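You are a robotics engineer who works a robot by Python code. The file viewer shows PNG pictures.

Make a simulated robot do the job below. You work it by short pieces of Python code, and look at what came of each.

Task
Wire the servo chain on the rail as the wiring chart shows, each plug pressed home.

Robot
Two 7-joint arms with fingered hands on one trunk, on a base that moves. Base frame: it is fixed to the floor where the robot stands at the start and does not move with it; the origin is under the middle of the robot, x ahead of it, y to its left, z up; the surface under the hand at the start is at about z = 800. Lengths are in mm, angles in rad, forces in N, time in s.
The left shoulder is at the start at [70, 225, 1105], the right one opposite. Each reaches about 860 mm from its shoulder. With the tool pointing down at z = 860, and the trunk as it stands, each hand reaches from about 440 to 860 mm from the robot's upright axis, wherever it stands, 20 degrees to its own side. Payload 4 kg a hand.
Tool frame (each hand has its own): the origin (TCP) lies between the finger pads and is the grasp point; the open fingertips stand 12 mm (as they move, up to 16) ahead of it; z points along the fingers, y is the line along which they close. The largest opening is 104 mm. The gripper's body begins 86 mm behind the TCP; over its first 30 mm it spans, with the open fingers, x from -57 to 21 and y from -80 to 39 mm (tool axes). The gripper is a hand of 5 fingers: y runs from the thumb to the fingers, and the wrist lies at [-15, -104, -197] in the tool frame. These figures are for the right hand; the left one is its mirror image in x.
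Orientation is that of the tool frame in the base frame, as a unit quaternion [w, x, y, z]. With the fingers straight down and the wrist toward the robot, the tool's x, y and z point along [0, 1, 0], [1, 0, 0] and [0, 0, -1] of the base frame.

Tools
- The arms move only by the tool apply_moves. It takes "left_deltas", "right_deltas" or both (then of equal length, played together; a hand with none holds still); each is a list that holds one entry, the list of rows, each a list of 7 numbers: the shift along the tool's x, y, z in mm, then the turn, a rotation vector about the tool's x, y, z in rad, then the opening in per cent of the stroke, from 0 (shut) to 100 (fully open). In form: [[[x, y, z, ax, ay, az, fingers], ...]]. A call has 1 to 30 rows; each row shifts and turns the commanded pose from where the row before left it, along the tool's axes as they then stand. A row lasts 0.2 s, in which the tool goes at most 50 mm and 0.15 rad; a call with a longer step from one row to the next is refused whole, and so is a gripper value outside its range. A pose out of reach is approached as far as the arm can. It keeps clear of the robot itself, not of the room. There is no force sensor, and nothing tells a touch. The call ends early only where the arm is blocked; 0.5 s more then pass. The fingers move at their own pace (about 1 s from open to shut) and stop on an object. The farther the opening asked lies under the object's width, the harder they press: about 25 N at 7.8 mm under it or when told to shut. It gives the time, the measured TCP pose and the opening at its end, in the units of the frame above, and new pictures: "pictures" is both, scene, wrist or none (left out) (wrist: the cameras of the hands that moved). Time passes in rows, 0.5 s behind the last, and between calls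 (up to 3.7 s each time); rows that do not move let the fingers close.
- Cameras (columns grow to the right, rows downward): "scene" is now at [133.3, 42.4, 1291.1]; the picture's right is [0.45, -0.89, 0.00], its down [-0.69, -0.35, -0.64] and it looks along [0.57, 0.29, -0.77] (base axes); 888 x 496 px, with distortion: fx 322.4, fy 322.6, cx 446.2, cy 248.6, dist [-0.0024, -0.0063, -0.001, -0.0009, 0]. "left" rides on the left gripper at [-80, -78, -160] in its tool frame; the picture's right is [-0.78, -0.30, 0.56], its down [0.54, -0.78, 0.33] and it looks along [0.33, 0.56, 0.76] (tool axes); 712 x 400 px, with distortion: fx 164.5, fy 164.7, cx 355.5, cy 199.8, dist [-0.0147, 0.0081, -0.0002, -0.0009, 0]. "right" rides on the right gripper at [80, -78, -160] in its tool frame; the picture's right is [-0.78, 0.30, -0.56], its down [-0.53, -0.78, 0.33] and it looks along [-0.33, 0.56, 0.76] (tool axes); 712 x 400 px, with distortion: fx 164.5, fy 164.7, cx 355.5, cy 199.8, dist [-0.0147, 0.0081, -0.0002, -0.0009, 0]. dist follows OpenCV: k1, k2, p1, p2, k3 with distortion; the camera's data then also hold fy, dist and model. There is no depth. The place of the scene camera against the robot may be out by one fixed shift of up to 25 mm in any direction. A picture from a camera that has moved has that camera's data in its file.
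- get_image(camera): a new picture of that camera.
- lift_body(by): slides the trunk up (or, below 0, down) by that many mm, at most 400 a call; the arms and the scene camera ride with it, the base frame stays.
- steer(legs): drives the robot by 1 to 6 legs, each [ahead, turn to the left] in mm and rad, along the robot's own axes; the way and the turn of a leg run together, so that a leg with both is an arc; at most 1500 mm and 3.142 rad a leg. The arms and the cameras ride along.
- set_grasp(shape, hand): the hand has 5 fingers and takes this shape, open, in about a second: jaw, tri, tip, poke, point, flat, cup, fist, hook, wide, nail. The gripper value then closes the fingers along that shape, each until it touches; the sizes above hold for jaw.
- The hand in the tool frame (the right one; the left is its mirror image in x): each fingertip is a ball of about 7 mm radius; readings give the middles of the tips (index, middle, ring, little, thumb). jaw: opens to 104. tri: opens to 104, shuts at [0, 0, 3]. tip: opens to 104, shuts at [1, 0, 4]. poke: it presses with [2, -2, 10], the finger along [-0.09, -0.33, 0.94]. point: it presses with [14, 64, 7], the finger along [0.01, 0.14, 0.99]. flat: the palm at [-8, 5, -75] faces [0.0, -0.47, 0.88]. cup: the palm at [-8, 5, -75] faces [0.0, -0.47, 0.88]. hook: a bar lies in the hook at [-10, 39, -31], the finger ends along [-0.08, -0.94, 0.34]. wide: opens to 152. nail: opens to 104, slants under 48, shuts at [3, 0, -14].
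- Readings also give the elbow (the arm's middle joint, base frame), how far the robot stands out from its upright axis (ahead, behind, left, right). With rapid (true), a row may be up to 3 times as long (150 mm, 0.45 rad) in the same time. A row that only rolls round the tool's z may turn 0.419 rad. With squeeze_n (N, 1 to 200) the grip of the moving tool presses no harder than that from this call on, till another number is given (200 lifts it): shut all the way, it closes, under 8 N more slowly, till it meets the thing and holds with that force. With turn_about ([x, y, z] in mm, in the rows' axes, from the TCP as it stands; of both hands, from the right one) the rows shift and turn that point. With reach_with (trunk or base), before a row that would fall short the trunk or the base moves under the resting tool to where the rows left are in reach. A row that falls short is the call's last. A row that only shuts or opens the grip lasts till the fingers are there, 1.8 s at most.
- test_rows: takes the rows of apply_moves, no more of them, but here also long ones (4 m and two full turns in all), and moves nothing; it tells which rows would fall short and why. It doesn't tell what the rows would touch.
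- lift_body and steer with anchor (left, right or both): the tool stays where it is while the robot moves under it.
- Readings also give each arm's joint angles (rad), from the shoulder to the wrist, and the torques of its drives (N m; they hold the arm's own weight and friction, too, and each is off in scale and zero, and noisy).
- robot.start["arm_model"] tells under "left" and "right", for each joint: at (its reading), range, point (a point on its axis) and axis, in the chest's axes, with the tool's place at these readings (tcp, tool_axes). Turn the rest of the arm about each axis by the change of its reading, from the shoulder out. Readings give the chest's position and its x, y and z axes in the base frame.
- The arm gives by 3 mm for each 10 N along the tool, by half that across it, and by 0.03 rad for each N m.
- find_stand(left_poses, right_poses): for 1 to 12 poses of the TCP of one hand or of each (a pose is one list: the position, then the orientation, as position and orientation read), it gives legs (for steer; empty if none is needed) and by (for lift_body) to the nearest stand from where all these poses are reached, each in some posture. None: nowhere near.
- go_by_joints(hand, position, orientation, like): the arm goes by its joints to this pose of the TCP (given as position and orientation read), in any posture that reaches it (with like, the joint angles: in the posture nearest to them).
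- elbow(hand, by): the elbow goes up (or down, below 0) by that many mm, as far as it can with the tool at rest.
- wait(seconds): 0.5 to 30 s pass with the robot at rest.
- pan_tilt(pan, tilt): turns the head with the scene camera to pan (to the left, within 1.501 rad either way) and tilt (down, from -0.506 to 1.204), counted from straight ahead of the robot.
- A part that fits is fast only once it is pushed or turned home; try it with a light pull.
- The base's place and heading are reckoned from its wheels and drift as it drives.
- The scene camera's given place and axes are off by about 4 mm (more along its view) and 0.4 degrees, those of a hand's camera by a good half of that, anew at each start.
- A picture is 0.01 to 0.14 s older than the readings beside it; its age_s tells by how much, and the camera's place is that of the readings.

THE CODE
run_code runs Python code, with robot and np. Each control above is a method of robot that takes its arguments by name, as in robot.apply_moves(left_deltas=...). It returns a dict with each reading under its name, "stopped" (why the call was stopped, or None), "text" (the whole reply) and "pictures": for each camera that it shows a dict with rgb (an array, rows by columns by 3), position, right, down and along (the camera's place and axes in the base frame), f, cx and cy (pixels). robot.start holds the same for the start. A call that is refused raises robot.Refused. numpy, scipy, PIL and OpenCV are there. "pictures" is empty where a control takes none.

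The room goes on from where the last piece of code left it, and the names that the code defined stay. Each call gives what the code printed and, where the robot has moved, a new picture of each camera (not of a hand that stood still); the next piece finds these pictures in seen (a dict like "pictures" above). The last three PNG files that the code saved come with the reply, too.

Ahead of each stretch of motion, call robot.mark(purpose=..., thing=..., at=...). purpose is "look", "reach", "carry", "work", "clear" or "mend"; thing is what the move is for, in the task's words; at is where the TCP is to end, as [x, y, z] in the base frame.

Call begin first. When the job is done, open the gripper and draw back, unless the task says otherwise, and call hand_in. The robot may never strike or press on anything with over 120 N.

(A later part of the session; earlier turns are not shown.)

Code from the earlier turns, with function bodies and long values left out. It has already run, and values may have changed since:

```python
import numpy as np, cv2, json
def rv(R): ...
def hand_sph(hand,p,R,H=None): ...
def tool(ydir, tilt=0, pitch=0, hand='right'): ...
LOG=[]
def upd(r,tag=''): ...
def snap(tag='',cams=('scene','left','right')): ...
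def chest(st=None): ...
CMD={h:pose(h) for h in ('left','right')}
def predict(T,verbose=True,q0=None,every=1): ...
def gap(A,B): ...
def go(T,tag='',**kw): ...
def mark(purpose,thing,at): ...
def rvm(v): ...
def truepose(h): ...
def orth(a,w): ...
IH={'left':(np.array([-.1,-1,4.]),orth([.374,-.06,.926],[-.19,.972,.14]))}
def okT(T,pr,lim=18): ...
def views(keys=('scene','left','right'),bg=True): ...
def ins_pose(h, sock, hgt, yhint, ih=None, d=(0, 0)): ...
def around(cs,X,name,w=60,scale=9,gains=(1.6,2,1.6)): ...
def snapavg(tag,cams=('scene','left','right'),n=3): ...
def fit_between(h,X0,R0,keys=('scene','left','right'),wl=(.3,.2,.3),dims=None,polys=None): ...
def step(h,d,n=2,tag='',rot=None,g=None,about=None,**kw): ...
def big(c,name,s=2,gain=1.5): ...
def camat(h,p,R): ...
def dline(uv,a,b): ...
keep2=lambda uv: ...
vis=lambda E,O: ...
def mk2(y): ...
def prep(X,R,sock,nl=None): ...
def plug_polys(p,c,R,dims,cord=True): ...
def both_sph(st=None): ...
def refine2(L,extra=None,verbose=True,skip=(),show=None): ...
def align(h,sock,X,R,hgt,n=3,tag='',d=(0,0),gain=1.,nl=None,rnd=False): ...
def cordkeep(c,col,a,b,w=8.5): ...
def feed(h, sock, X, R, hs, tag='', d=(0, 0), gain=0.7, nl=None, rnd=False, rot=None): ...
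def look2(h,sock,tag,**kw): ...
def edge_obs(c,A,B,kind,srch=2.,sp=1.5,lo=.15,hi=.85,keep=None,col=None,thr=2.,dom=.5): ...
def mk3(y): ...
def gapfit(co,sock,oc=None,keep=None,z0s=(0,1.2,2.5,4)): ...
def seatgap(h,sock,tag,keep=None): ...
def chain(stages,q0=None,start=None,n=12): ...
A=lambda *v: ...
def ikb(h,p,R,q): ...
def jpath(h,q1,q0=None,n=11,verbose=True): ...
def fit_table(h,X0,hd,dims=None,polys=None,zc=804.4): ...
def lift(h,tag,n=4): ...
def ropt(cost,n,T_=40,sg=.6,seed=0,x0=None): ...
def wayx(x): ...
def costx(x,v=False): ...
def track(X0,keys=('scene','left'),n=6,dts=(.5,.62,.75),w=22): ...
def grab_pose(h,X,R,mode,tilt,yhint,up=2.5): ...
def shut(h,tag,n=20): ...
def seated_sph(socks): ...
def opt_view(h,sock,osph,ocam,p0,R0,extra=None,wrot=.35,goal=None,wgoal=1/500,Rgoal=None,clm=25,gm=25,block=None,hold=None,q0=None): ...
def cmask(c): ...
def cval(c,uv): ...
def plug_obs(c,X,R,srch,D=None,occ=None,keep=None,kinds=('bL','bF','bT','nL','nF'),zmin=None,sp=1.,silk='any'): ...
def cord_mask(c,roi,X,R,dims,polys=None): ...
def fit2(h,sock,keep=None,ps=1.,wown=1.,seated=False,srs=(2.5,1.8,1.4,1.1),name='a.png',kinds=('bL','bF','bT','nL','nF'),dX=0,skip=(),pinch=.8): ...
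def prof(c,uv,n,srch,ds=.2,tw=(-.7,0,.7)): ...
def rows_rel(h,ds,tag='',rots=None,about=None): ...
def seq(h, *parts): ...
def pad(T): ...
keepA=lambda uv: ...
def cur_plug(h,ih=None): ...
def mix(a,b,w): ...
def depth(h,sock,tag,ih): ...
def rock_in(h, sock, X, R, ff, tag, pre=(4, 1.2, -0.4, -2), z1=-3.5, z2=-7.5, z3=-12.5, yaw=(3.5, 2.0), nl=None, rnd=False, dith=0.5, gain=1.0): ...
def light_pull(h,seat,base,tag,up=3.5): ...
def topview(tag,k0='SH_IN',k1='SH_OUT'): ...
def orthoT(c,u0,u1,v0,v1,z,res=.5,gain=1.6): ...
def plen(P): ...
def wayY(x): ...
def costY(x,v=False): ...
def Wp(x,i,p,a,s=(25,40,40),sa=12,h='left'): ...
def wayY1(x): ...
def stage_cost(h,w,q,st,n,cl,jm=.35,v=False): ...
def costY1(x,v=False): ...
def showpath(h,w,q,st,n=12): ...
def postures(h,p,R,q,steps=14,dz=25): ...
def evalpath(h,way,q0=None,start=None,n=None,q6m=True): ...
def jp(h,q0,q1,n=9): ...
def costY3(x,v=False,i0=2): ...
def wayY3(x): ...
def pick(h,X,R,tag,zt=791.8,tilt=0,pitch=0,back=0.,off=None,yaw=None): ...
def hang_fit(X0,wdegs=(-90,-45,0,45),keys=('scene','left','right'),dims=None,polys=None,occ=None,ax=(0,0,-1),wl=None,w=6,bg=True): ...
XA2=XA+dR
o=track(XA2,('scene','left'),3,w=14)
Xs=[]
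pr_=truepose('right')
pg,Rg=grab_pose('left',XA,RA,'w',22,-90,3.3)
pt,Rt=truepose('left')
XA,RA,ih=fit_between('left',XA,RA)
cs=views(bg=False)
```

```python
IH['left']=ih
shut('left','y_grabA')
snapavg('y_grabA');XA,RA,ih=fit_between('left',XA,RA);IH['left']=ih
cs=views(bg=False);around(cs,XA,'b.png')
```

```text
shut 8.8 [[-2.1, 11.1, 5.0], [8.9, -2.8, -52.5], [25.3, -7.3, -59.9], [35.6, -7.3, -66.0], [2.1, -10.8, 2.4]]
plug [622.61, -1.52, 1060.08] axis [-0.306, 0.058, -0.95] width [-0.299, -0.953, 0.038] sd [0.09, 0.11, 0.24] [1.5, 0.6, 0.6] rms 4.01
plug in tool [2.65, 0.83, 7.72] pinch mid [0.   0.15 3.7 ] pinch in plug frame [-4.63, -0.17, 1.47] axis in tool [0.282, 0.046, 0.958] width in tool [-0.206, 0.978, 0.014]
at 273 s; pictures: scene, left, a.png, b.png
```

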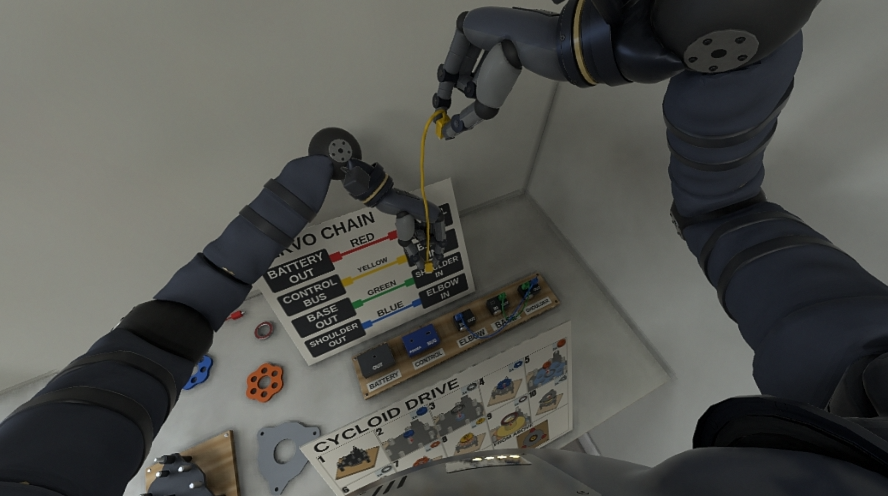

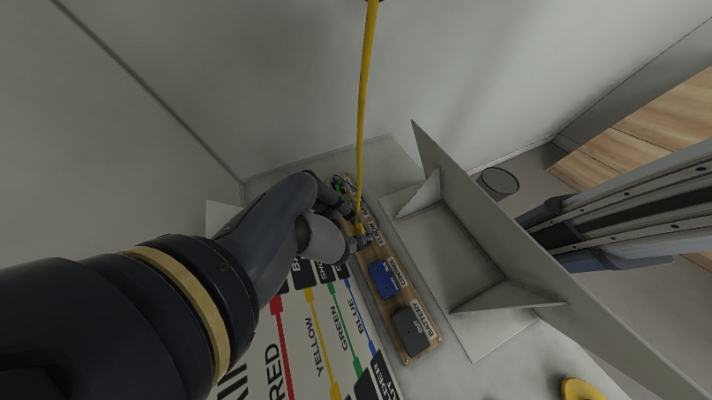

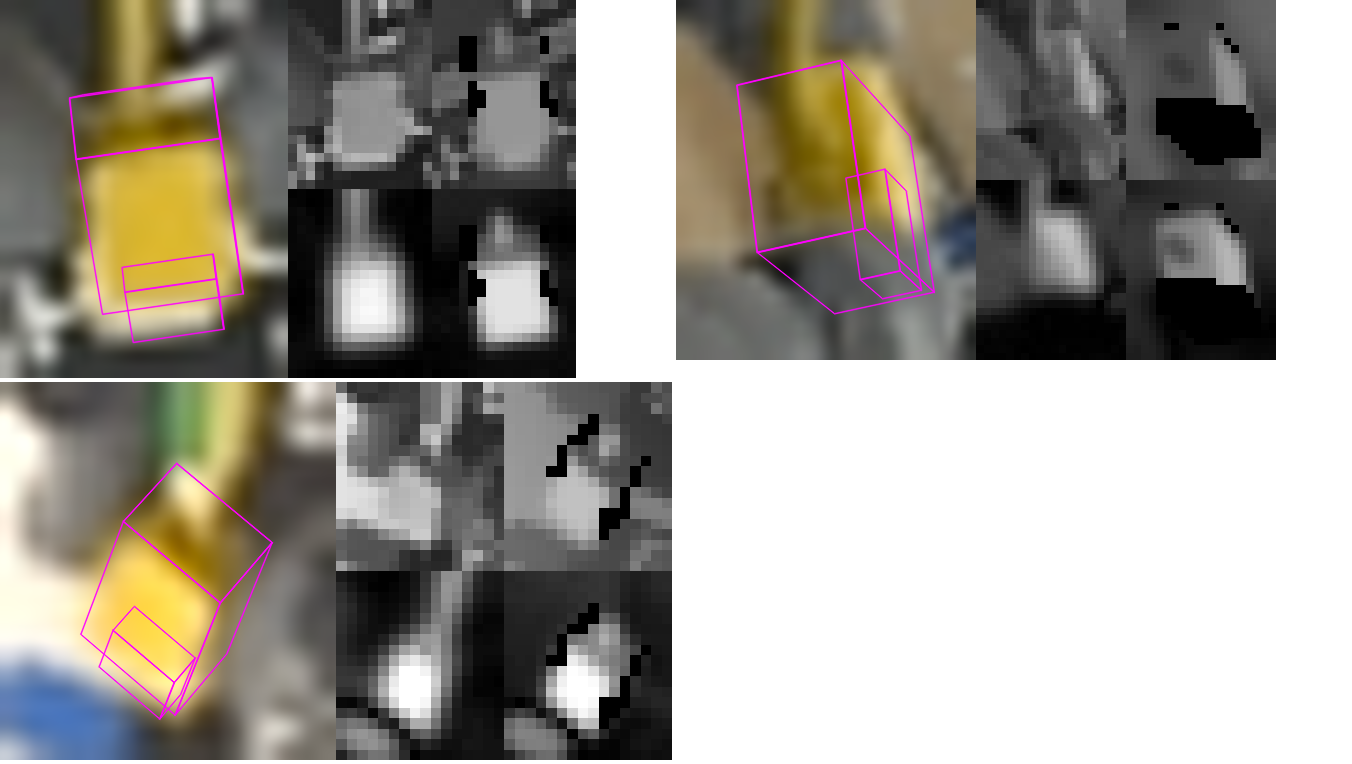

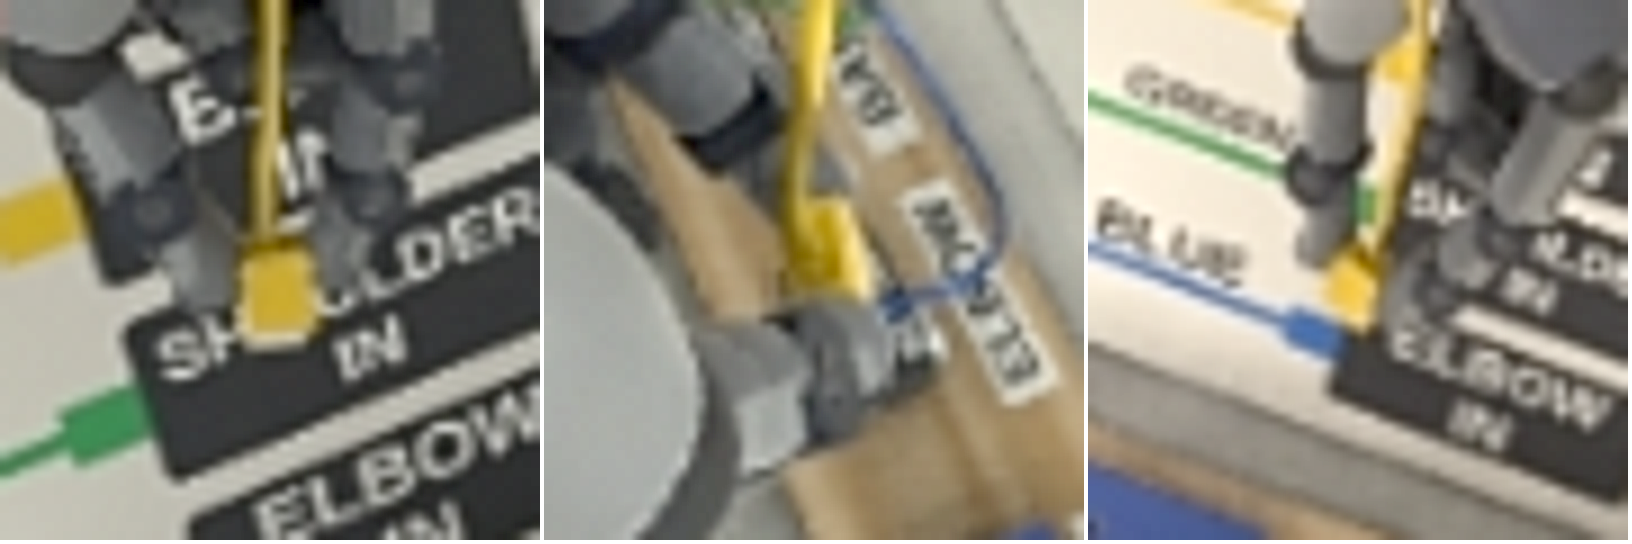

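```python
seen_=set()
for L in LOG:
    st=L['st']
    if L['cam']=='left' and st.get('left_shape')=='tip' and st['left_opening']<14 and L['tag'] not in seen_:
        seen_.add(L['tag']);print(L['n'],L['tag'],st['left_opening'],st['left_fingertips'][0],st['left_fingertips'][4])
seen_=set()
for L in LOG:
    st=L['st']
    if L['cam']=='right' and st.get('right_shape')=='tip' and st['right_opening']<14 and L['tag'] not in seen_:
        seen_.add(L['tag']);print('R',L['n'],L['tag'],st['right_opening'],st['right_fingertips'][0],st['right_fingertips'][4])
```

```text
40 g8 10.9 [-1.2, 9.6, 2.8] [1.7, -11.5, 2.2]
43 g8b 10.9 [-1.2, 9.6, 2.8] [1.7, -11.5, 2.2]
46 g9 10.5 [-1.2, 9.6, 2.8] [-1.0, -12.4, 2.5]
49 g10 10.5 [-1.2, 9.6, 2.8] [-1.0, -12.4, 2.5]
55 g10c 10.5 [-1.2, 9.6, 2.8] [-1.0, -12.4, 2.5]
58 g11 10.5 [-1.2, 9.6, 2.8] [-1.0, -12.4, 2.5]
61 g12 10.5 [-1.2, 9.6, 2.8] [-1.0, -12.4, 2.5]
64 g12b 10.5 [-1.2, 9.6, 2.8] [-0.3, -12.2, 2.0]
67 g13 10.5 [-1.2, 9.6, 2.8] [-0.3, -12.2, 2.0]
70 g14 10.5 [-1.2, 9.6, 2.8] [-0.3, -12.2, 2.0]
73 g15 10.6 [-1.2, 9.6, 2.8] [-1.6, -12.1, 1.9]
79 g16 10.6 [-1.2, 9.6, 2.8] [-1.6, -12.1, 1.9]
81 g17 10.5 [-1.2, 9.6, 2.8] [0.8, -12.6, 1.4]
83 g18 10.5 [-1.2, 9.6, 2.8] [0.8, -12.6, 1.4]
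85 g19 10.5 [-1.2, 9.6, 2.8] [0.8, -12.6, 1.4]
87 g20 10.5 [-1.2, 9.6, 2.8] [0.8, -12.6, 1.4]
89 g21 10.5 [-1.2, 9.6, 2.8] [0.8, -12.6, 1.4]
91 g22 10.5 [-1.2, 9.6, 2.8] [0.8, -12.6, 1.4]
93 g23 10.5 [-1.2, 9.6, 2.8] [0.8, -12.6, 1.4]
95 g24 10.5 [-1.2, 9.6, 2.8] [0.8, -12.6, 1.4]
99 g25 10.5 [-1.2, 9.6, 2.8] [0.8, -12.6, 1.4]
103 g26 10.5 [-1.2, 9.6, 2.8] [-0.8, -11.7, 2.2]
107 g27 10.5 [-1.2, 9.6, 2.8] [-0.8, -11.7, 2.2]
111 g28 10.5 [-1.2, 9.6, 2.8] [-0.8, -11.7, 2.2]
115 pull1 10.5 [-1.2, 9.6, 2.8] [-0.8, -11.7, 2.2]
117 pull1c 10.5 [-1.2, 9.6, 2.8] [-0.8, -11.7, 2.2]
119 pull2 10.5 [-1.2, 9.6, 2.8] [-0.8, -11.7, 2.2]
121 pull2c 10.5 [-1.2, 9.6, 2.8] [-0.8, -11.7, 2.2]
123 hoverBO 10.5 [-1.2, 9.6, 2.8] [-0.8, -11.7, 2.2]
126 hoverBO2 10.5 [-1.2, 9.6, 2.8] [-0.8, -11.7, 2.2]
127 mouthBO 10.5 [-1.2, 9.6, 2.8] [-0.8, -11.7, 2.2]
129 inBO 10.6 [-1.2, 9.6, 2.8] [-0.8, -11.7, 2.2]
132 inBO3 10.6 [-1.2, 9.6, 2.8] [-0.8, -11.7, 2.2]
134 inBO4 10.6 [-1.2, 9.6, 2.8] [-0.8, -11.7, 2.2]
136 inBO5 10.7 [-1.2, 9.6, 2.8] [-0.8, -11.7, 2.2]
138 homeBO 10.9 [-1.2, 9.6, 2.8] [-0.8, -11.7, 2.2]
140 pullBO 10.2 [-1.2, 9.6, 2.8] [-0.7, -12.2, 2.7]
143 blue0 10.2 [-1.2, 9.6, 2.8] [-0.7, -12.2, 2.7]
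163 b7 8.3 [-2.0, 8.7, 3.1] [0.2, -13.4, 2.1]
166 b8 8.3 [-2.0, 8.7, 3.1] [0.2, -13.9, 1.6]
169 b8b 8.3 [-2.0, 8.7, 3.1] [0.2, -13.9, 1.6]
172 b9 8.4 [-2.0, 8.7, 3.1] [-1.7, -14.0, 1.6]
175 b10 7.6 [-2.0, 8.7, 3.1] [-0.7, -13.7, 2.7]
178 b10b 8.1 [-2.0, 8.7, 3.1] [-2.1, -14.6, 2.4]
181 b10c 7.7 [-2.0, 8.7, 3.1] [-0.1, -13.8, 1.9]
184 b10d 7.7 [-2.0, 8.7, 3.1] [-0.1, -13.8, 1.9]
187 b11 7.7 [-2.0, 8.7, 3.1] [-0.1, -13.8, 1.9]
190 b11b 7.6 [-2.0, 8.7, 3.1] [-1.2, -14.3, 1.5]
193 b12 7.6 [-2.0, 8.7, 3.1] [-1.2, -14.3, 1.5]
196 b13 7.6 [-2.0, 8.7, 3.1] [-1.2, -14.3, 1.5]
198 b14 8.0 [-2.0, 8.7, 3.1] [0.5, -14.6, 1.8]
200 b14b 8.0 [-2.0, 8.7, 3.1] [0.5, -14.6, 1.8]
202 mouthEI 8.0 [-2.0, 8.7, 3.1] [0.5, -14.6, 1.8]
204 inEI 8.2 [-2.0, 8.7, 3.1] [-1.2, -12.7, 1.9]
206 inEI2 8.3 [-2.0, 8.7, 3.1] [-1.2, -12.7, 1.9]
208 homeEI 8.4 [-2.0, 8.7, 3.1] [-1.2, -12.7, 1.9]
210 pullEI 8.3 [-1.2, 9.0, 4.1] [0.5, -13.0, 2.6]
217 b16 13.0 [-0.7, 14.0, 3.2] [0.5, -16.2, 3.1]
219 mouthSO 13.0 [-0.7, 14.0, 3.2] [0.5, -16.2, 3.1]
221 inSO 13.0 [-0.7, 14.0, 3.2] [0.5, -16.2, 3.1]
223 inSO2 13.0 [-0.7, 14.0, 3.2] [0.5, -16.2, 3.1]
225 inSO3 13.0 [-0.7, 14.0, 3.2] [0.5, -16.2, 3.1]
227 inSO4 13.0 [-0.7, 14.0, 3.2] [0.5, -16.2, 3.1]
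229 homeSO 13.0 [-0.7, 14.0, 3.2] [0.5, -16.2, 3.1]
231 pullSO 13.0 [-0.7, 14.0, 3.2] [0.5, -16.2, 3.1]
233 pullSO2 13.0 [-0.7, 14.0, 3.2] [0.5, -16.2, 3.1]
235 liftSO 13.0 [-0.7, 14.0, 3.2] [0.5, -16.2, 3.1]
237 inSO5 13.0 [-0.7, 14.0, 3.2] [0.5, -16.2, 3.1]
239 homeSO2 13.0 [-0.7, 14.0, 3.2] [0.5, -16.2, 3.1]
241 pullSO3 13.0 [-0.7, 14.0, 3.2] [0.5, -16.2, 3.1]
243 homeSO3 13.0 [-0.7, 14.0, 3.2] [0.5, -16.2, 3.1]
307 y_grabA 8.8 [-2.1, 11.1, 5.0] [2.1, -10.8, 2.4]
R 71 g14 2.3 [0.7, 7.4, 3.6] [-0.2, -10.3, 3.1]
R 74 g15 2.3 [0.7, 7.4, 3.6] [-0.2, -10.3, 3.1]
R 80 g16 2.2 [0.7, 7.4, 3.6] [-0.2, -10.3, 3.1]
R 82 g17 1.8 [0.7, 7.4, 3.6] [-0.2, -10.3, 3.1]
R 84 g18 2.2 [0.7, 7.4, 3.6] [1.5, -9.9, 2.8]
R 86 g19 2.2 [1.9, 7.2, 3.4] [1.5, -9.9, 2.8]
R 88 g20 2.2 [1.9, 7.2, 3.4] [2.2, -9.9, 2.6]
R 90 g21 1.6 [1.4, 8.5, 5.0] [1.1, -9.8, 1.9]
R 92 g22 1.6 [1.7, 7.5, 4.4] [1.1, -9.8, 1.9]
R 94 g23 1.9 [1.7, 7.5, 4.4] [0.8, -9.6, 1.1]
R 96 g24 1.9 [1.4, 7.1, 4.0] [3.1, -9.6, 2.8]
R 100 g25 1.5 [1.5, 8.0, 4.4] [0.8, -9.6, 2.2]
R 104 g26 1.6 [1.7, 7.7, 4.1] [1.7, -9.3, 1.8]
R 108 g27 1.4 [0.5, 8.6, 5.1] [2.0, -8.7, 1.9]
R 112 g28 1.6 [0.5, 8.6, 5.1] [2.0, -8.7, 1.9]
R 116 pull1 1.6 [0.5, 8.6, 5.1] [0.7, -9.1, 1.9]
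R 118 pull1c 1.6 [0.5, 8.6, 5.1] [0.7, -9.1, 1.9]
R 120 pull2 1.6 [0.5, 8.6, 5.1] [0.7, -9.1, 1.9]
R 122 pull2c 1.6 [0.5, 8.6, 5.1] [0.7, -9.1, 1.9]
R 197 b13 7.6 [1.4, 8.4, 4.0] [0.0, -8.4, 1.9]
R 199 b14 7.0 [0.2, 8.8, 2.9] [0.0, -8.4, 1.9]
R 201 b14b 7.0 [0.2, 8.8, 2.9] [0.0, -8.4, 1.9]
R 203 mouthEI 7.0 [0.2, 8.8, 2.9] [0.0, -8.4, 1.9]
R 205 inEI 7.0 [0.2, 8.8, 2.9] [0.0, -8.4, 1.9]
R 207 inEI2 7.0 [0.2, 8.8, 2.9] [0.0, -8.4, 1.9]
R 209 homeEI 7.0 [0.2, 8.8, 2.9] [0.0, -8.4, 1.9]
R 211 pullEI 7.0 [0.2, 8.8, 2.9] [0.0, -8.4, 1.9]
R 213 b15 7.1 [0.2, 8.8, 2.9] [0.0, -8.4, 1.9]
R 215 b15b 7.1 [0.2, 8.8, 2.9] [0.0, -8.4, 1.9]
R 218 b16 7.1 [0.2, 8.8, 2.9] [1.6, -9.0, 1.9]
R 220 mouthSO 7.1 [0.2, 8.8, 2.9] [1.6, -9.0, 1.9]
R 222 inSO 7.0 [0.2, 8.8, 2.9] [1.6, -9.0, 1.9]
R 224 inSO2 6.8 [0.4, 8.2, 3.3] [1.6, -9.0, 1.9]
R 226 inSO3 6.8 [0.4, 8.2, 3.3] [0.1, -9.7, 1.7]
R 228 inSO4 6.8 [0.4, 8.2, 3.3] [0.1, -9.7, 1.7]
R 230 homeSO 6.8 [0.4, 8.2, 3.3] [0.1, -9.7, 1.7]
R 232 pullSO 5.4 [0.3, 7.9, 4.1] [-0.4, -9.4, 1.7]
R 234 pullSO2 5.4 [0.3, 7.9, 4.1] [-0.4, -9.4, 1.7]
R 236 liftSO 5.4 [0.6, 8.1, 2.8] [0.6, -9.5, 1.6]
R 238 inSO5 7.3 [0.6, 8.1, 2.8] [0.3, -9.3, 2.1]
R 240 homeSO2 7.1 [0.6, 8.1, 2.8] [0.3, -9.3, 2.1]
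R 242 pullSO3 6.9 [0.6, 8.1, 2.8] [0.1, -9.2, 2.1]
R 244 homeSO3 7.7 [1.2, 8.0, 3.5] [0.5, -9.4, 1.9]
R 263 y7 4.1 [2.6, 6.4, 4.5] [-3.6, -10.6, 2.3]
R 266 y8 4.3 [1.2, 5.4, 4.6] [1.1, -12.1, 1.7]
R 269 y8b 4.3 [1.2, 5.4, 4.6] [1.1, -12.1, 1.7]
R 272 resume 4.3 [1.2, 5.4, 4.6] [1.1, -12.1, 1.7]
R 275 y_hang 4.3 [1.2, 5.4, 4.6] [1.1, -12.1, 1.7]
R 287 y_hang2 3.9 [1.9, 4.6, 3.2] [-0.4, -12.0, 2.2]
R 290 y_regrab 3.9 [1.9, 4.6, 3.2] [-0.4, -12.0, 2.2]
R 308 y_grabA 4.6 [2.2, 6.6, 3.4] [-0.8, -12.5, 1.7]
at 273 s; pictures: none, as the robot has not moved
```

```python
IH['left']=(A(1.2,.4,6.8),orth([.31,.04,.95],[-.15,.98,.01]))
pL,RL=ins_pose('left','BUS',15,A(0,-1,0));print(pL,RL)
cp,cR=chest()
e=evalpath('left',[(A(590,25,960),RL,0),(pL,RL,0)]);print(e[:4]);qL=e[3];osph=e[4][-1]
pL0,RL0=ins_pose('left','BUS',-7,A(0,-1,0));osph=np.r_[osph,hand_sph('left',pL0,RL0)]
ocam=camat('left',pL,RL);extra=seated_sph(['ELB_IN','BASE_OUT','SH_IN','SH_OUT'])
pB,RB=ins_pose('right','BASE_IN',15,A(1,0,0));print(pB,RB)
e=evalpath('right',[(A(620,-90,1100),RB,0),(pB+[0,0,60],RB,0),(pB,RB,0)]);print(e[:4]);qR=e[3]
res=[]
for p0,R0 in [(A(620,-70,900),tool(0,26,14)),(A(640,-90,900),tool(3,20,35)),(A(620,-60,890),tool(20,35,10)),(A(600,-80,890),tool(40,10,30)),(A(630,-110,890),tool(0,40,20))]:
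    res.append(opt_view('right','BUS',osph,ocam,p0,R0,extra=extra,wrot=.2,Rgoal=RB,block=np.r_[hand_sph('left',pL0,RL0)[3:],extra],hold=IH['right'],q0=qR))
```

```text
[584.84  28.97 874.05] [[ 0.94  0.15 -0.31]
 [ 0.15 -0.99 -0.01]
 [-0.31 -0.04 -0.95]]
(np.float64(33.100144950308156), 'chart', np.float64(0.5225601404218934), array([ 0.43,  0.44, -1.04,  1.59,  1.07, -0.97, -0.32]))
[ 587.85 -140.8   875.01] [[ 0.    1.    0.08]
 [ 0.87 -0.04  0.49]
 [ 0.49  0.07 -0.87]]
(np.float64(27.57082491134534), 'cyc', np.float64(0.054317067343844005), array([-0.06,  0.78, -0.59,  1.76,  0.94, -0.44,  0.29]))
2.92 [626. -87. 876.] sd [1.21 1.15 1.87] uv [237. 223.] cam [ 467. -106.  986.] dist 231 cl 25 gap 25 occ 62 bl 4 rot 0.93 arm 29 cyc y [0.83 0.19 0.53] z [ 0.41  0.45 -0.79]
2.80 [ 639. -101.  950.] sd [1.2  1.2  1.51] uv [146. 331.] cam [ 447. -125.  932.] dist 226 cl 25 gap 25 occ 70 bl 5 rot 2.20 arm 41 cyc y [ 0.33 -0.08  0.94] z [ 0.78  0.58 -0.22]
3.31 [626. -41. 900.] sd [1.21 1.14 2.19] uv [277. 240.] cam [ 485. -103. 1019.] dist 244 cl 26 gap 25 occ 49 bl 4 rot 1.25 arm 25 cyc y [0.76 0.45 0.47] z [ 0.21  0.52 -0.83]
3.27 [621. -74. 876.] sd [1.18 1.19 1.92] uv [269. 205.] cam [ 478. -129.  997.] dist 247 cl 25 gap 25 occ 56 bl 3 rot 1.30 arm 44 cyc y [0.74 0.48 0.46] z [ 0.22  0.47 -0.85]
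2.87 [632. -69. 920.] sd [1.19 1.22 1.54] uv [227. 255.] cam [ 450. -135.  935.] dist 232 cl 38 gap 25 occ 61 bl 5 rot 2.03 arm 46 rwall y [0.41 0.25 0.88] z [ 0.61  0.64 -0.47]
at 273 s; pictures: none, as the robot has not moved
```

```python
pV,RV=res[0]
wL=[(A(590,18,1010),mix(CMD['left'],(pL,RL),.7)[1],0),(A(566,27,935),RL,0),(pL,RL,0)]
wR=[(A(610,-75,1180),mix(CMD['right'],(pV,RV),.3)[1],0),(A(620,-95,1010),mix(CMD['right'],(pV,RV),.8)[1],0),(pV,RV,0)]
T=pad({'left':seq('left',2,(wL,16)),'right':seq('right',(wR,18))})
pr=predict(T);print(okT(T,pr))
print([int(np.linalg.norm(a[0]-b[0])) for a,b in zip(T['left'],T['right'])])
```

```text
rows 18 {'left': (np.float64(19.0), np.float64(0.054)), 'right': (np.float64(31.7), np.float64(0.034))}
l 0 [ 625.   -0. 1066.] ok elb [ 607.  341. 1173.] arm 84 bwall hand 79 chart 0.82 0.28 -0.92 1.46 1.56 -1.53 -0.32
l 1 [ 625.   -0. 1066.] ok elb [ 607.  341. 1173.] arm 84 bwall hand 79 chart 0.82 0.28 -0.92 1.46 1.56 -1.53 -0.32
l 2 [ 623.    1. 1064.] ok elb [ 606.  345. 1172.] arm 88 bwall hand 80 chart 0.81 0.29 -0.92 1.48 1.55 -1.52 -0.30
l 3 [ 619.    3. 1060.] ok elb [ 602.  352. 1168.] arm 96 bwall hand 82 chart 0.80 0.31 -0.92 1.52 1.52 -1.49 -0.28
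l 4 [ 614.    6. 1052.] ok elb [ 597.  362. 1163.] arm 109 bwall hand 86 chart 0.77 0.34 -0.93 1.58 1.48 -1.45 -0.26
l 5 [ 607.   10. 1042.] ok elb [ 589.  375. 1157.] arm 126 bwall hand 91 chart 0.73 0.37 -0.94 1.65 1.43 -1.40 -0.22
l 6 [ 600.   13. 1030.] ok elb [ 580.  387. 1151.] arm 128 chart hand 94 chart 0.69 0.40 -0.95 1.71 1.36 -1.35 -0.19
l 7 [ 593.   17. 1017.] ok elb [ 571.  398. 1145.] arm 131 chart hand 94 chart 0.65 0.43 -0.96 1.77 1.29 -1.30 -0.15
l 8 [ 587.   19. 1003.] ok elb [ 562.  407. 1140.] arm 131 cyc hand 93 chart 0.61 0.45 -0.98 1.81 1.23 -1.26 -0.13
l 9 [580.  22. 987.] ok elb [ 552.  413. 1134.] arm 121 cyc hand 92 chart 0.57 0.46 -0.99 1.82 1.17 -1.21 -0.12
l 10 [573.  24. 970.] ok elb [ 542.  419. 1128.] arm 110 cyc hand 90 chart 0.53 0.47 -1.01 1.83 1.12 -1.17 -0.12
l 11 [568.  26. 952.] ok elb [ 532.  424. 1123.] arm 100 cyc hand 86 chart 0.49 0.48 -1.02 1.83 1.07 -1.12 -0.12
l 12 [566.  27. 934.] ok elb [ 524.  426. 1118.] arm 89 cyc hand 76 cyc 0.46 0.48 -1.03 1.81 1.02 -1.08 -0.13
l 13 [568.  28. 917.] ok elb [ 520.  425. 1115.] arm 85 cyc hand 69 cyc 0.45 0.47 -1.04 1.77 1.03 -1.04 -0.17
l 14 [573.  29. 900.] ok elb [ 518.  422. 1113.] arm 82 cyc hand 57 chart 0.44 0.46 -1.04 1.71 1.04 -1.01 -0.22
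l 15 [578.  29. 887.] ok elb [ 518.  418. 1112.] arm 82 cyc hand 46 chart 0.44 0.45 -1.05 1.65 1.06 -0.99 -0.26
l 16 [582.  29. 878.] ok elb [ 518.  416. 1111.] arm 81 cyc hand 37 chart 0.44 0.44 -1.05 1.62 1.07 -0.97 -0.29
l 17 [585.  29. 874.] ok elb [ 518.  414. 1110.] arm 81 cyc hand 33 chart 0.44 0.44 -1.05 1.60 1.08 -0.97 -0.31
r 0 [ 624.  -33. 1333.] ok elb [ 438. -326. 1231.] arm 54 rwall hand 223 bwall 0.96 0.54 -0.44 2.45 1.00 -1.72 1.11
r 1 [ 621.  -38. 1318.] ok elb [ 421. -331. 1218.] arm 49 rwall hand 226 bwall 0.88 0.57 -0.43 2.47 0.98 -1.67 1.08
r 2 [ 618.  -46. 1295.] ok elb [ 392. -339. 1200.] arm 41 rwall hand 229 bwall 0.77 0.62 -0.41 2.50 0.95 -1.59 1.03
r 3 [ 615.  -55. 1265.] FAIL elb [ 351. -351. 1188.] arm 29 rwall hand 231 rwall 0.64 0.71 -0.40 2.50 0.92 -1.45 0.95
r 4 [ 612.  -63. 1235.] FAIL elb [ 309. -362. 1182.] arm 18 rwall hand 213 cyc 0.49 0.79 -0.39 2.50 0.88 -1.28 0.89
r 5 [ 610.  -70. 1205.] FAIL elb [ 271. -366. 1178.] arm 14 rwall hand 186 cyc 0.34 0.85 -0.38 2.50 0.81 -1.13 0.83
r 6 [ 610.  -76. 1174.] ok elb [ 239. -365. 1174.] arm 15 rwall hand 160 cyc 0.20 0.88 -0.38 2.49 0.74 -1.00 0.78
r 7 [ 611.  -81. 1143.] ok elb [ 214. -362. 1173.] arm 18 rwall hand 137 cyc 0.09 0.89 -0.38 2.44 0.69 -0.85 0.70
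r 8 [ 613.  -86. 1112.] ok elb [ 197. -359. 1172.] arm 21 rwall hand 118 cyc 0.01 0.90 -0.40 2.37 0.66 -0.70 0.62
r 9 [ 615.  -90. 1080.] ok elb [ 187. -356. 1171.] arm 24 rwall hand 89 cyc -0.04 0.90 -0.44 2.29 0.65 -0.56 0.55
r 10 [ 617.  -93. 1049.] ok elb [ 183. -354. 1169.] arm 26 rwall hand 61 cyc -0.06 0.90 -0.49 2.20 0.65 -0.43 0.47
r 11 [ 620.  -95. 1018.] ok elb [ 184. -352. 1167.] arm 28 rwall hand 37 cyc -0.05 0.89 -0.56 2.10 0.66 -0.29 0.39
r 12 [621. -95. 986.] ok elb [ 189. -350. 1163.] arm 21 cyc hand 18 cyc -0.03 0.88 -0.65 2.00 0.67 -0.18 0.34
r 13 [623. -94. 955.] ok elb [ 198. -347. 1159.] arm 15 cyc hand -4 cyc 0.01 0.87 -0.75 1.89 0.68 -0.07 0.30
r 14 [624. -92. 924.] ok elb [ 211. -344. 1153.] arm 23 cyc hand 1 cyc 0.07 0.84 -0.85 1.78 0.68 0.04 0.28
r 15 [625. -90. 900.] ok elb [ 221. -340. 1148.] arm 25 cyc hand 13 cyc 0.11 0.82 -0.93 1.69 0.67 0.12 0.28
r 16 [626. -88. 884.] ok elb [ 228. -336. 1144.] arm 27 cyc hand 22 cyc 0.14 0.80 -0.98 1.63 0.66 0.17 0.28
r 17 [626. -87. 876.] ok elb [ 232. -334. 1141.] arm 28 cyc hand 25 gus 0.15 0.78 -1.00 1.59 0.65 0.19 0.29
hand-hand [98, 95, 93, 98, 105, 94, 85, 78, 76, 78, 78, 78, 77, 76, 74, 74, 73, 72]
min clearance -4 cyc
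False
[268, 254, 236, 213, 195, 181, 169, 160, 153, 149, 148, 147, 143, 138, 133, 128, 124, 123]
at 273 s; pictures: none, as the robot has not moved
```

```python
Rc=CMD['right'][1];m=lambda w:rvm(rv(RV@Rc.T)*w)@Rc
wR=[(A(665,-70,1220),m(0),0),(A(668,-92,1060),m(.15),0),(A(648,-94,945),m(.55),0),(pV,RV,0)]
wL=[(A(600,18,1010),mix(CMD['left'],(pL,RL),.7)[1],0),(A(570,27,935),RL,0),(pL,RL,0)]
T=pad({'left':seq('left',3,(wL,16)),'right':seq('right',(wR,19))})
pr=predict({'right':T['right']});pr=predict(T,False);print(okT(T,pr),[int(gap(a[1],b[1])) for a,b in zip(pr['left'],pr['right'])])
print([int(np.linalg.norm(a[0]-b[0])) for a,b in zip(T['left'],T['right'])])
```

```text
rows 19 {'left': (np.float64(19.3), np.float64(0.054)), 'right': (np.float64(30.7), np.float64(0.067))}
r 0 [ 628.  -33. 1333.] ok elb [ 440. -325. 1233.] arm 55 rwall hand 218 bwall 0.96 0.53 -0.45 2.43 1.00 -1.72 1.11
r 1 [ 635.  -38. 1320.] ok elb [ 428. -328. 1222.] arm 52 rwall hand 212 bwall 0.91 0.56 -0.45 2.42 0.97 -1.67 1.07
r 2 [ 644.  -46. 1300.] ok elb [ 410. -332. 1207.] arm 48 rwall hand 203 bwall 0.83 0.58 -0.44 2.41 0.94 -1.60 1.01
r 3 [ 654.  -56. 1273.] ok elb [ 386. -335. 1191.] arm 45 rwall hand 192 bwall 0.73 0.62 -0.44 2.38 0.90 -1.51 0.94
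r 4 [ 662.  -64. 1245.] ok elb [ 363. -337. 1178.] arm 43 rwall hand 185 bwall 0.64 0.64 -0.44 2.36 0.86 -1.42 0.88
r 5 [ 665.  -71. 1217.] ok elb [ 340. -338. 1166.] arm 42 rwall hand 182 bwall 0.55 0.67 -0.44 2.34 0.82 -1.33 0.83
r 6 [ 666.  -76. 1188.] ok elb [ 315. -338. 1157.] arm 42 rwall hand 159 chart 0.45 0.69 -0.44 2.32 0.79 -1.22 0.78
r 7 [ 667.  -82. 1158.] ok elb [ 293. -337. 1150.] arm 43 rwall hand 137 chart 0.36 0.71 -0.44 2.29 0.76 -1.12 0.72
r 8 [ 667.  -86. 1128.] ok elb [ 274. -335. 1144.] arm 45 rwall hand 119 chart 0.28 0.72 -0.45 2.24 0.73 -1.01 0.67
r 9 [ 668.  -90. 1097.] ok elb [ 258. -331. 1140.] arm 49 rwall hand 103 chart 0.22 0.72 -0.46 2.19 0.71 -0.91 0.62
r 10 [ 668.  -92. 1067.] ok elb [ 246. -327. 1135.] arm 53 rwall hand 88 chart 0.16 0.72 -0.48 2.14 0.69 -0.81 0.56
r 11 [ 667.  -93. 1037.] ok elb [ 234. -324. 1132.] arm 56 rwall hand 74 chart 0.12 0.72 -0.51 2.08 0.68 -0.69 0.49
r 12 [ 662.  -93. 1007.] ok elb [ 223. -322. 1131.] arm 53 cyc hand 63 chart 0.07 0.73 -0.54 2.01 0.69 -0.56 0.42
r 13 [656. -94. 978.] ok elb [ 215. -322. 1132.] arm 32 cyc hand 41 cyc 0.04 0.74 -0.59 1.94 0.71 -0.42 0.34
r 14 [649. -94. 948.] ok elb [ 212. -324. 1134.] arm 19 cyc hand 26 cyc 0.04 0.75 -0.66 1.86 0.75 -0.28 0.27
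r 15 [641. -93. 919.] ok elb [ 219. -333. 1141.] arm 21 cyc hand 19 cyc 0.08 0.79 -0.80 1.76 0.81 -0.08 0.18
r 16 [634. -90. 898.] ok elb [ 228. -338. 1146.] arm 25 cyc hand 22 cyc 0.14 0.80 -0.94 1.68 0.82 0.07 0.16
r 17 [629. -88. 884.] ok elb [ 235. -339. 1146.] arm 28 cyc hand 25 cyc 0.17 0.80 -1.02 1.62 0.80 0.17 0.17
r 18 [626. -87. 876.] ok elb [ 238. -339. 1146.] arm 29 cyc hand 25 gus 0.18 0.80 -1.05 1.59 0.79 0.21 0.17
min clearance 19 cyc
['every row is in reach']
True [98, 94, 92, 96, 96, 87, 81, 76, 76, 78, 83, 86, 89, 87, 84, 80, 77, 74, 72]
[269, 257, 239, 218, 201, 187, 178, 170, 164, 160, 159, 160, 158, 154, 147, 139, 131, 125, 123]
at 273 s; pictures: scene
```

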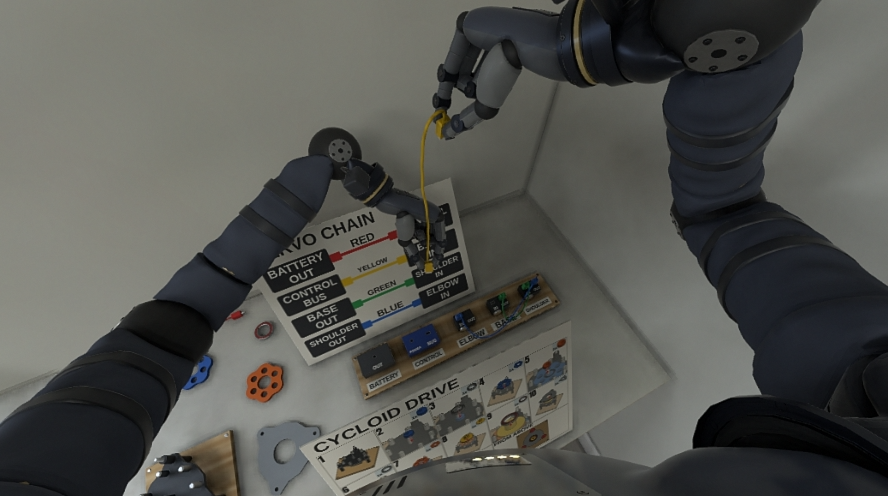

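```python
wR=[(A(665,-70,1220),m(0),0),(A(668,-92,1035),m(.15),0)]
wL=[(A(595,18,1010),mix(CMD['left'],(pL,RL),.7)[1],0),(A(575,26,965),RL,0)]
T=pad({'left':seq('left',2,(wL,12)),'right':seq('right',(wR,14))})
pr=predict(T,False);print([int(gap(a[1],b[1])) for a,b in zip(pr['left'],pr['right'])])
if okT(T,pr):
    mark('carry','yellow lead to CONTROL BUS',pL);go(T,'y_down')
    s=snapavg('y_down')
    for k in s: big(s[k],k[0]+'_.png')
```

```text
rows 14 {'left': (np.float64(15.3), np.float64(0.047)), 'right': (np.float64(29.6), np.float64(0.009))}
[98, 95, 94, 98, 100, 96, 89, 84, 82, 83, 86, 88, 89, 90]
min clearance 42 rwall
['every row is in reach']
left err [1.01 0.33 0.3 ] deg [ 0.05  0.06 -0.15]
right err [-1.09 -3.95  2.2 ] deg [-0.05 -0.21  0.02]
t 276.8 chest [ 228.84  127.29 1382.8 ] head -14.3
left p [576.01  26.33 965.3 ] open 8.2 elbow [ 534.71  424.   1124.8 ] q 0.50 0.49 -1.00 1.86 1.06 -1.14 -0.09 arm 106 cyc hand 87 chart
right p [ 666.91  -95.95 1037.2 ] open 5.4 elbow [ 237.68 -321.06 1129.4 ] q 0.13 0.71 -0.51 2.07 0.67 -0.72 0.52 arm 58 rwall hand 74 chart
at 277 s; pictures: scene, right, left, s_.png, l_.png, r_.png
```

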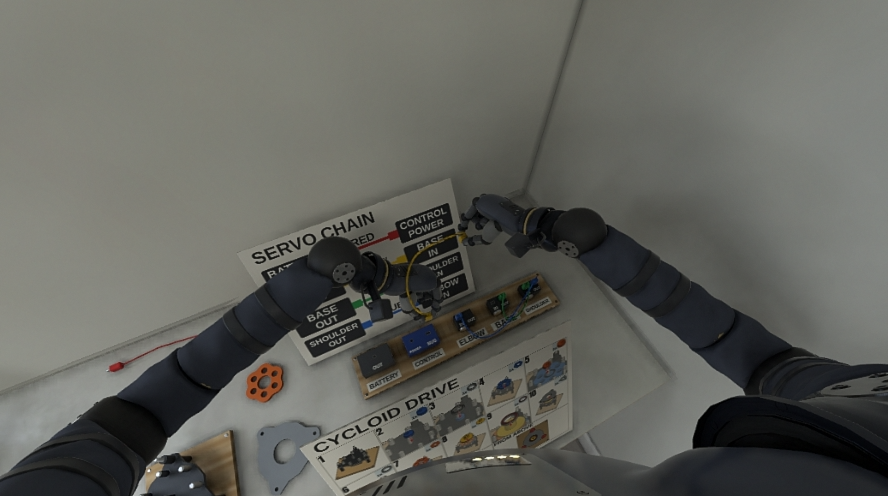

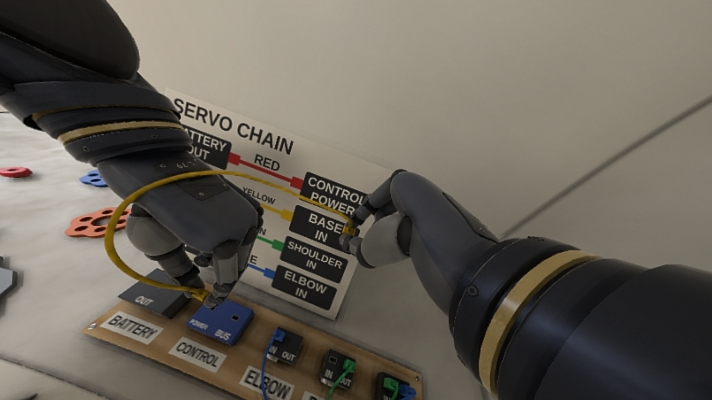

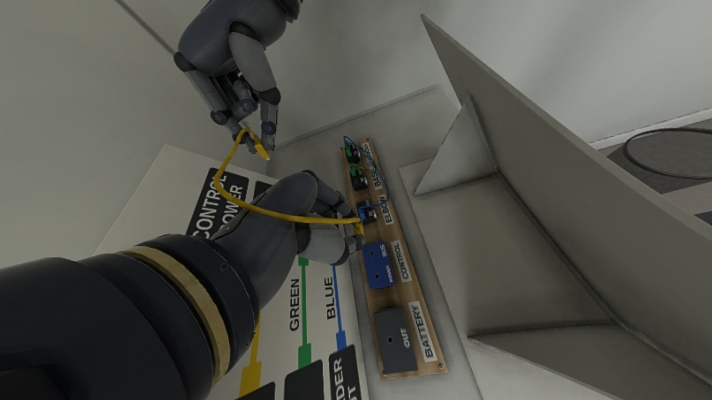

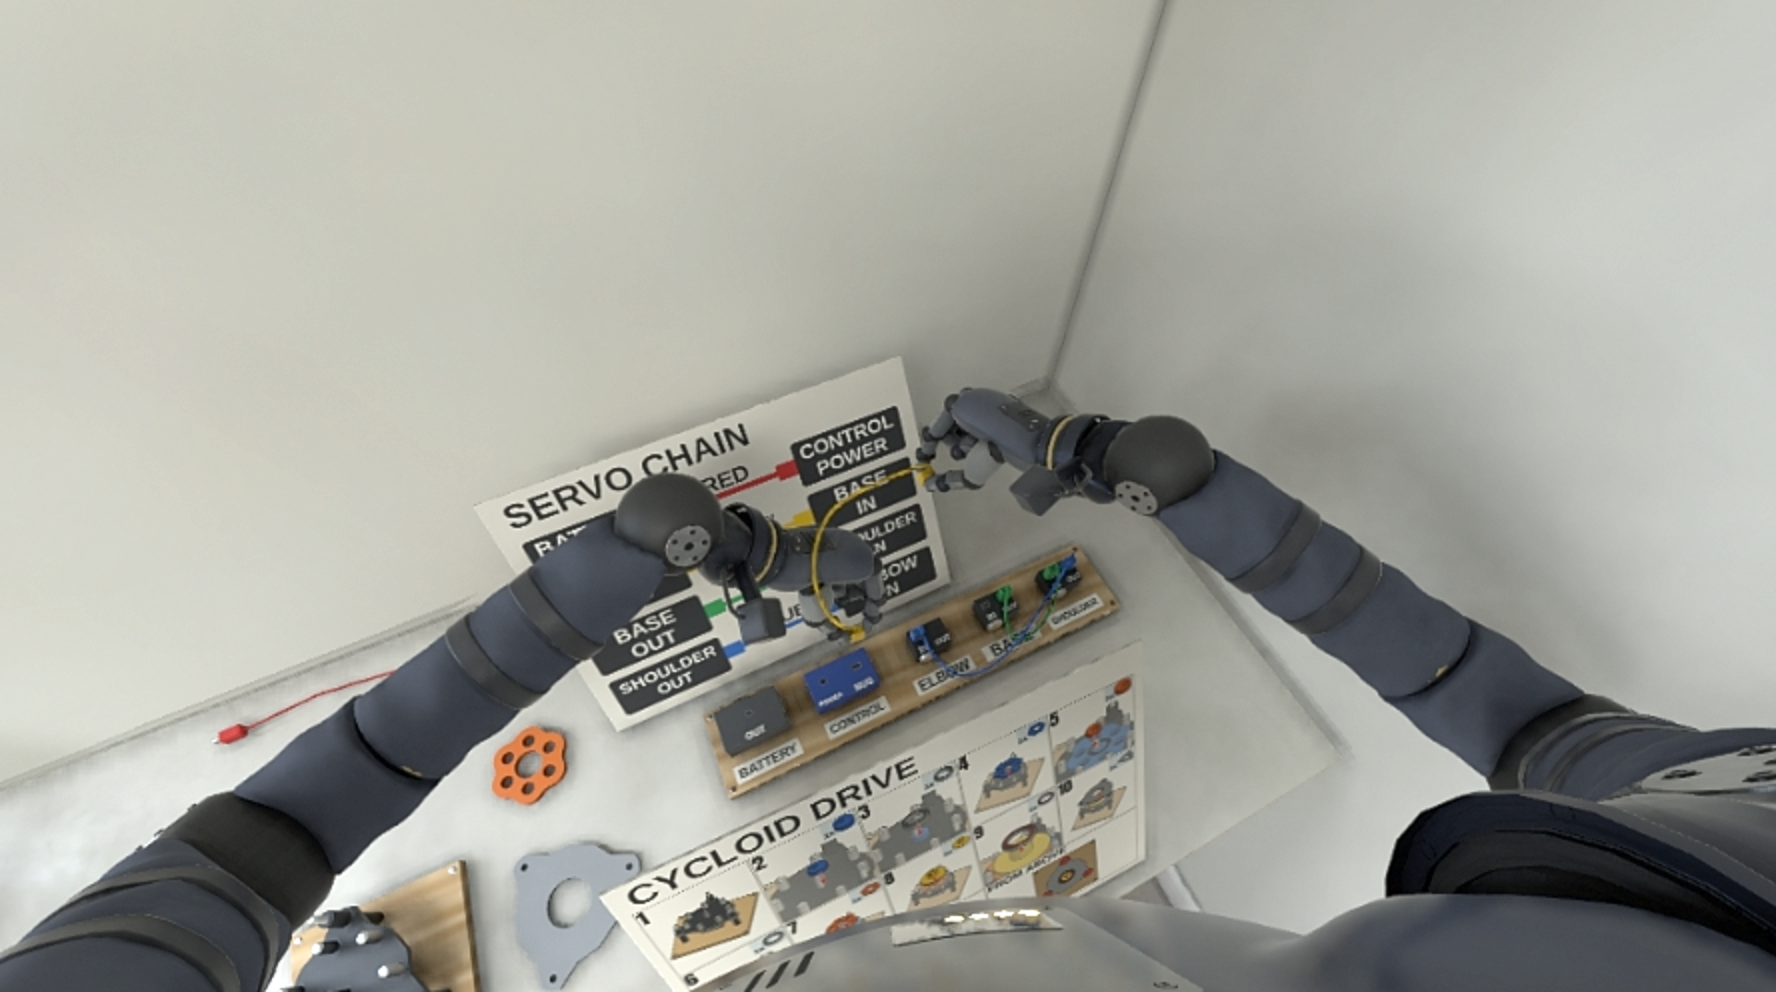

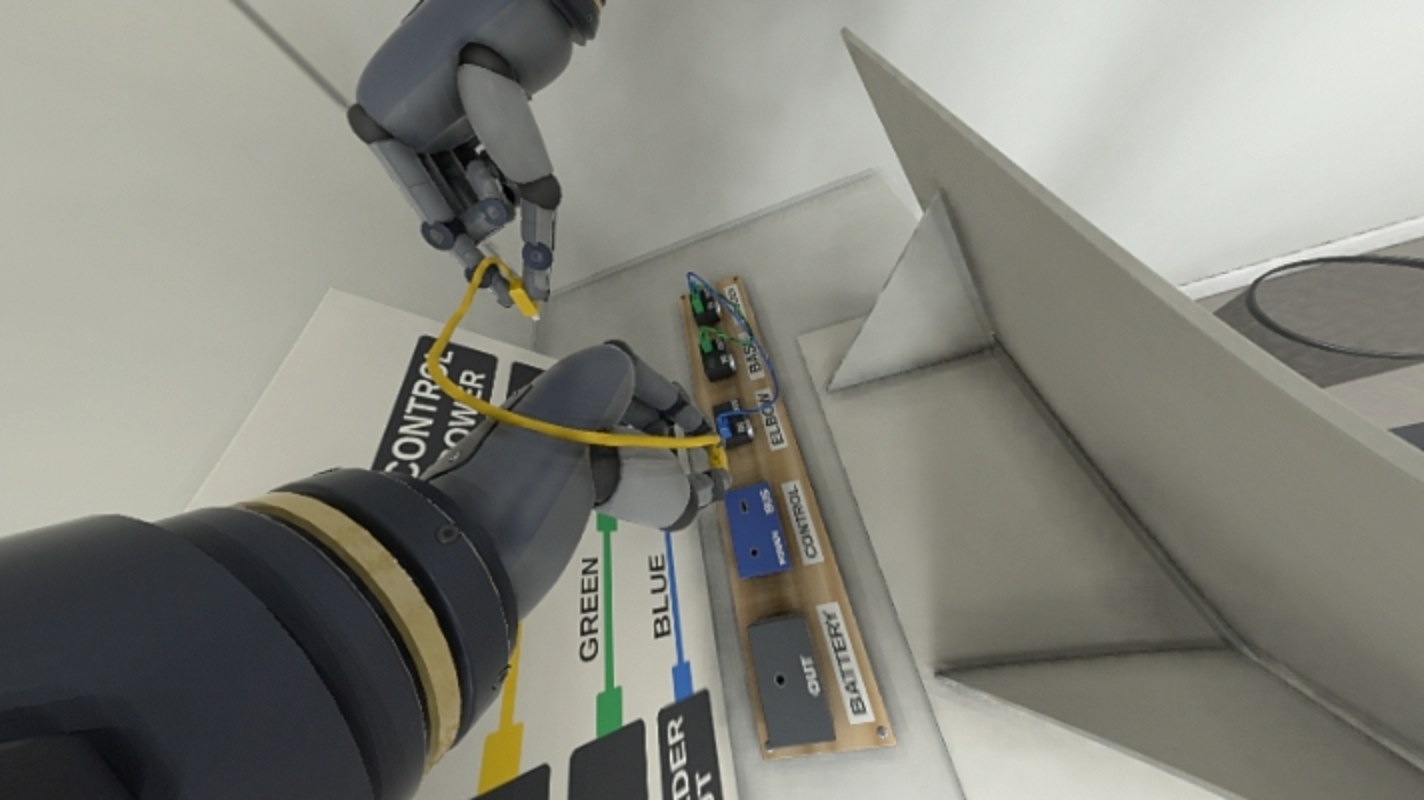

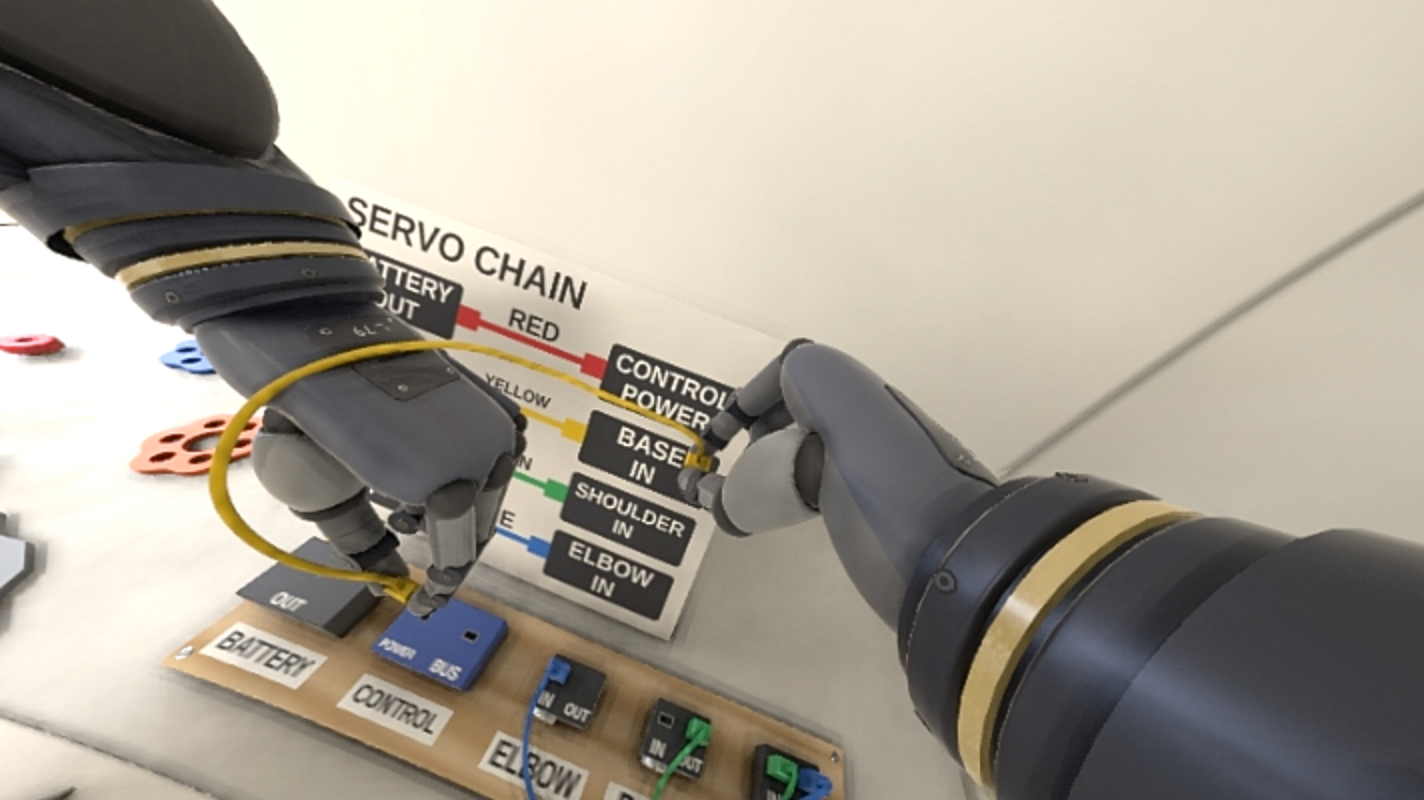

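```python
cs=views(bg=False)
X,R=cur_plug('left');X,R,ih=fit_between('left',X,R);import shutil;shutil.copy('a.png','c.png')
IHs={'left':ih}
around(cs,X,'b.png',w=40,scale=14)
X,R=cur_plug('right');X,R,ih=fit_between('right',X,R);IHs['right']=ih
```

```text
plug [574.91, 24.93, 956.99] axis [0.062, -0.179, -0.982] width [-0.008, -0.984, 0.179] sd [0.13, 0.27, 0.4] [1.1, 0.6, 1.8] rms 4.63
plug in tool [2.26, 1.52, 8.6] pinch mid [0.5  0.2  3.25] pinch in plug frame [-5.78, -0.03, -0.2] axis in tool [0.337, 0.227, 0.914] width in tool [-0.212, 0.964, -0.162]
plug [664.67, -91.93, 1030.23] axis [0.216, 0.018, -0.976] width [0.072, -0.997, -0.002] sd [0.14, 0.13, 0.13] [0.9, 0.5, 0.8] rms 3.56
plug in tool [-0.05, -4.1, 4.98] pinch mid [ 1.8  -2.75  2.95] pinch in plug frame [-2.72, -0.77, -1.17] axis in tool [-0.42, -0.076, 0.904] width in tool [-0.907, 0.038, -0.419]
at 277 s; pictures: c.png, b.png, a.png
```

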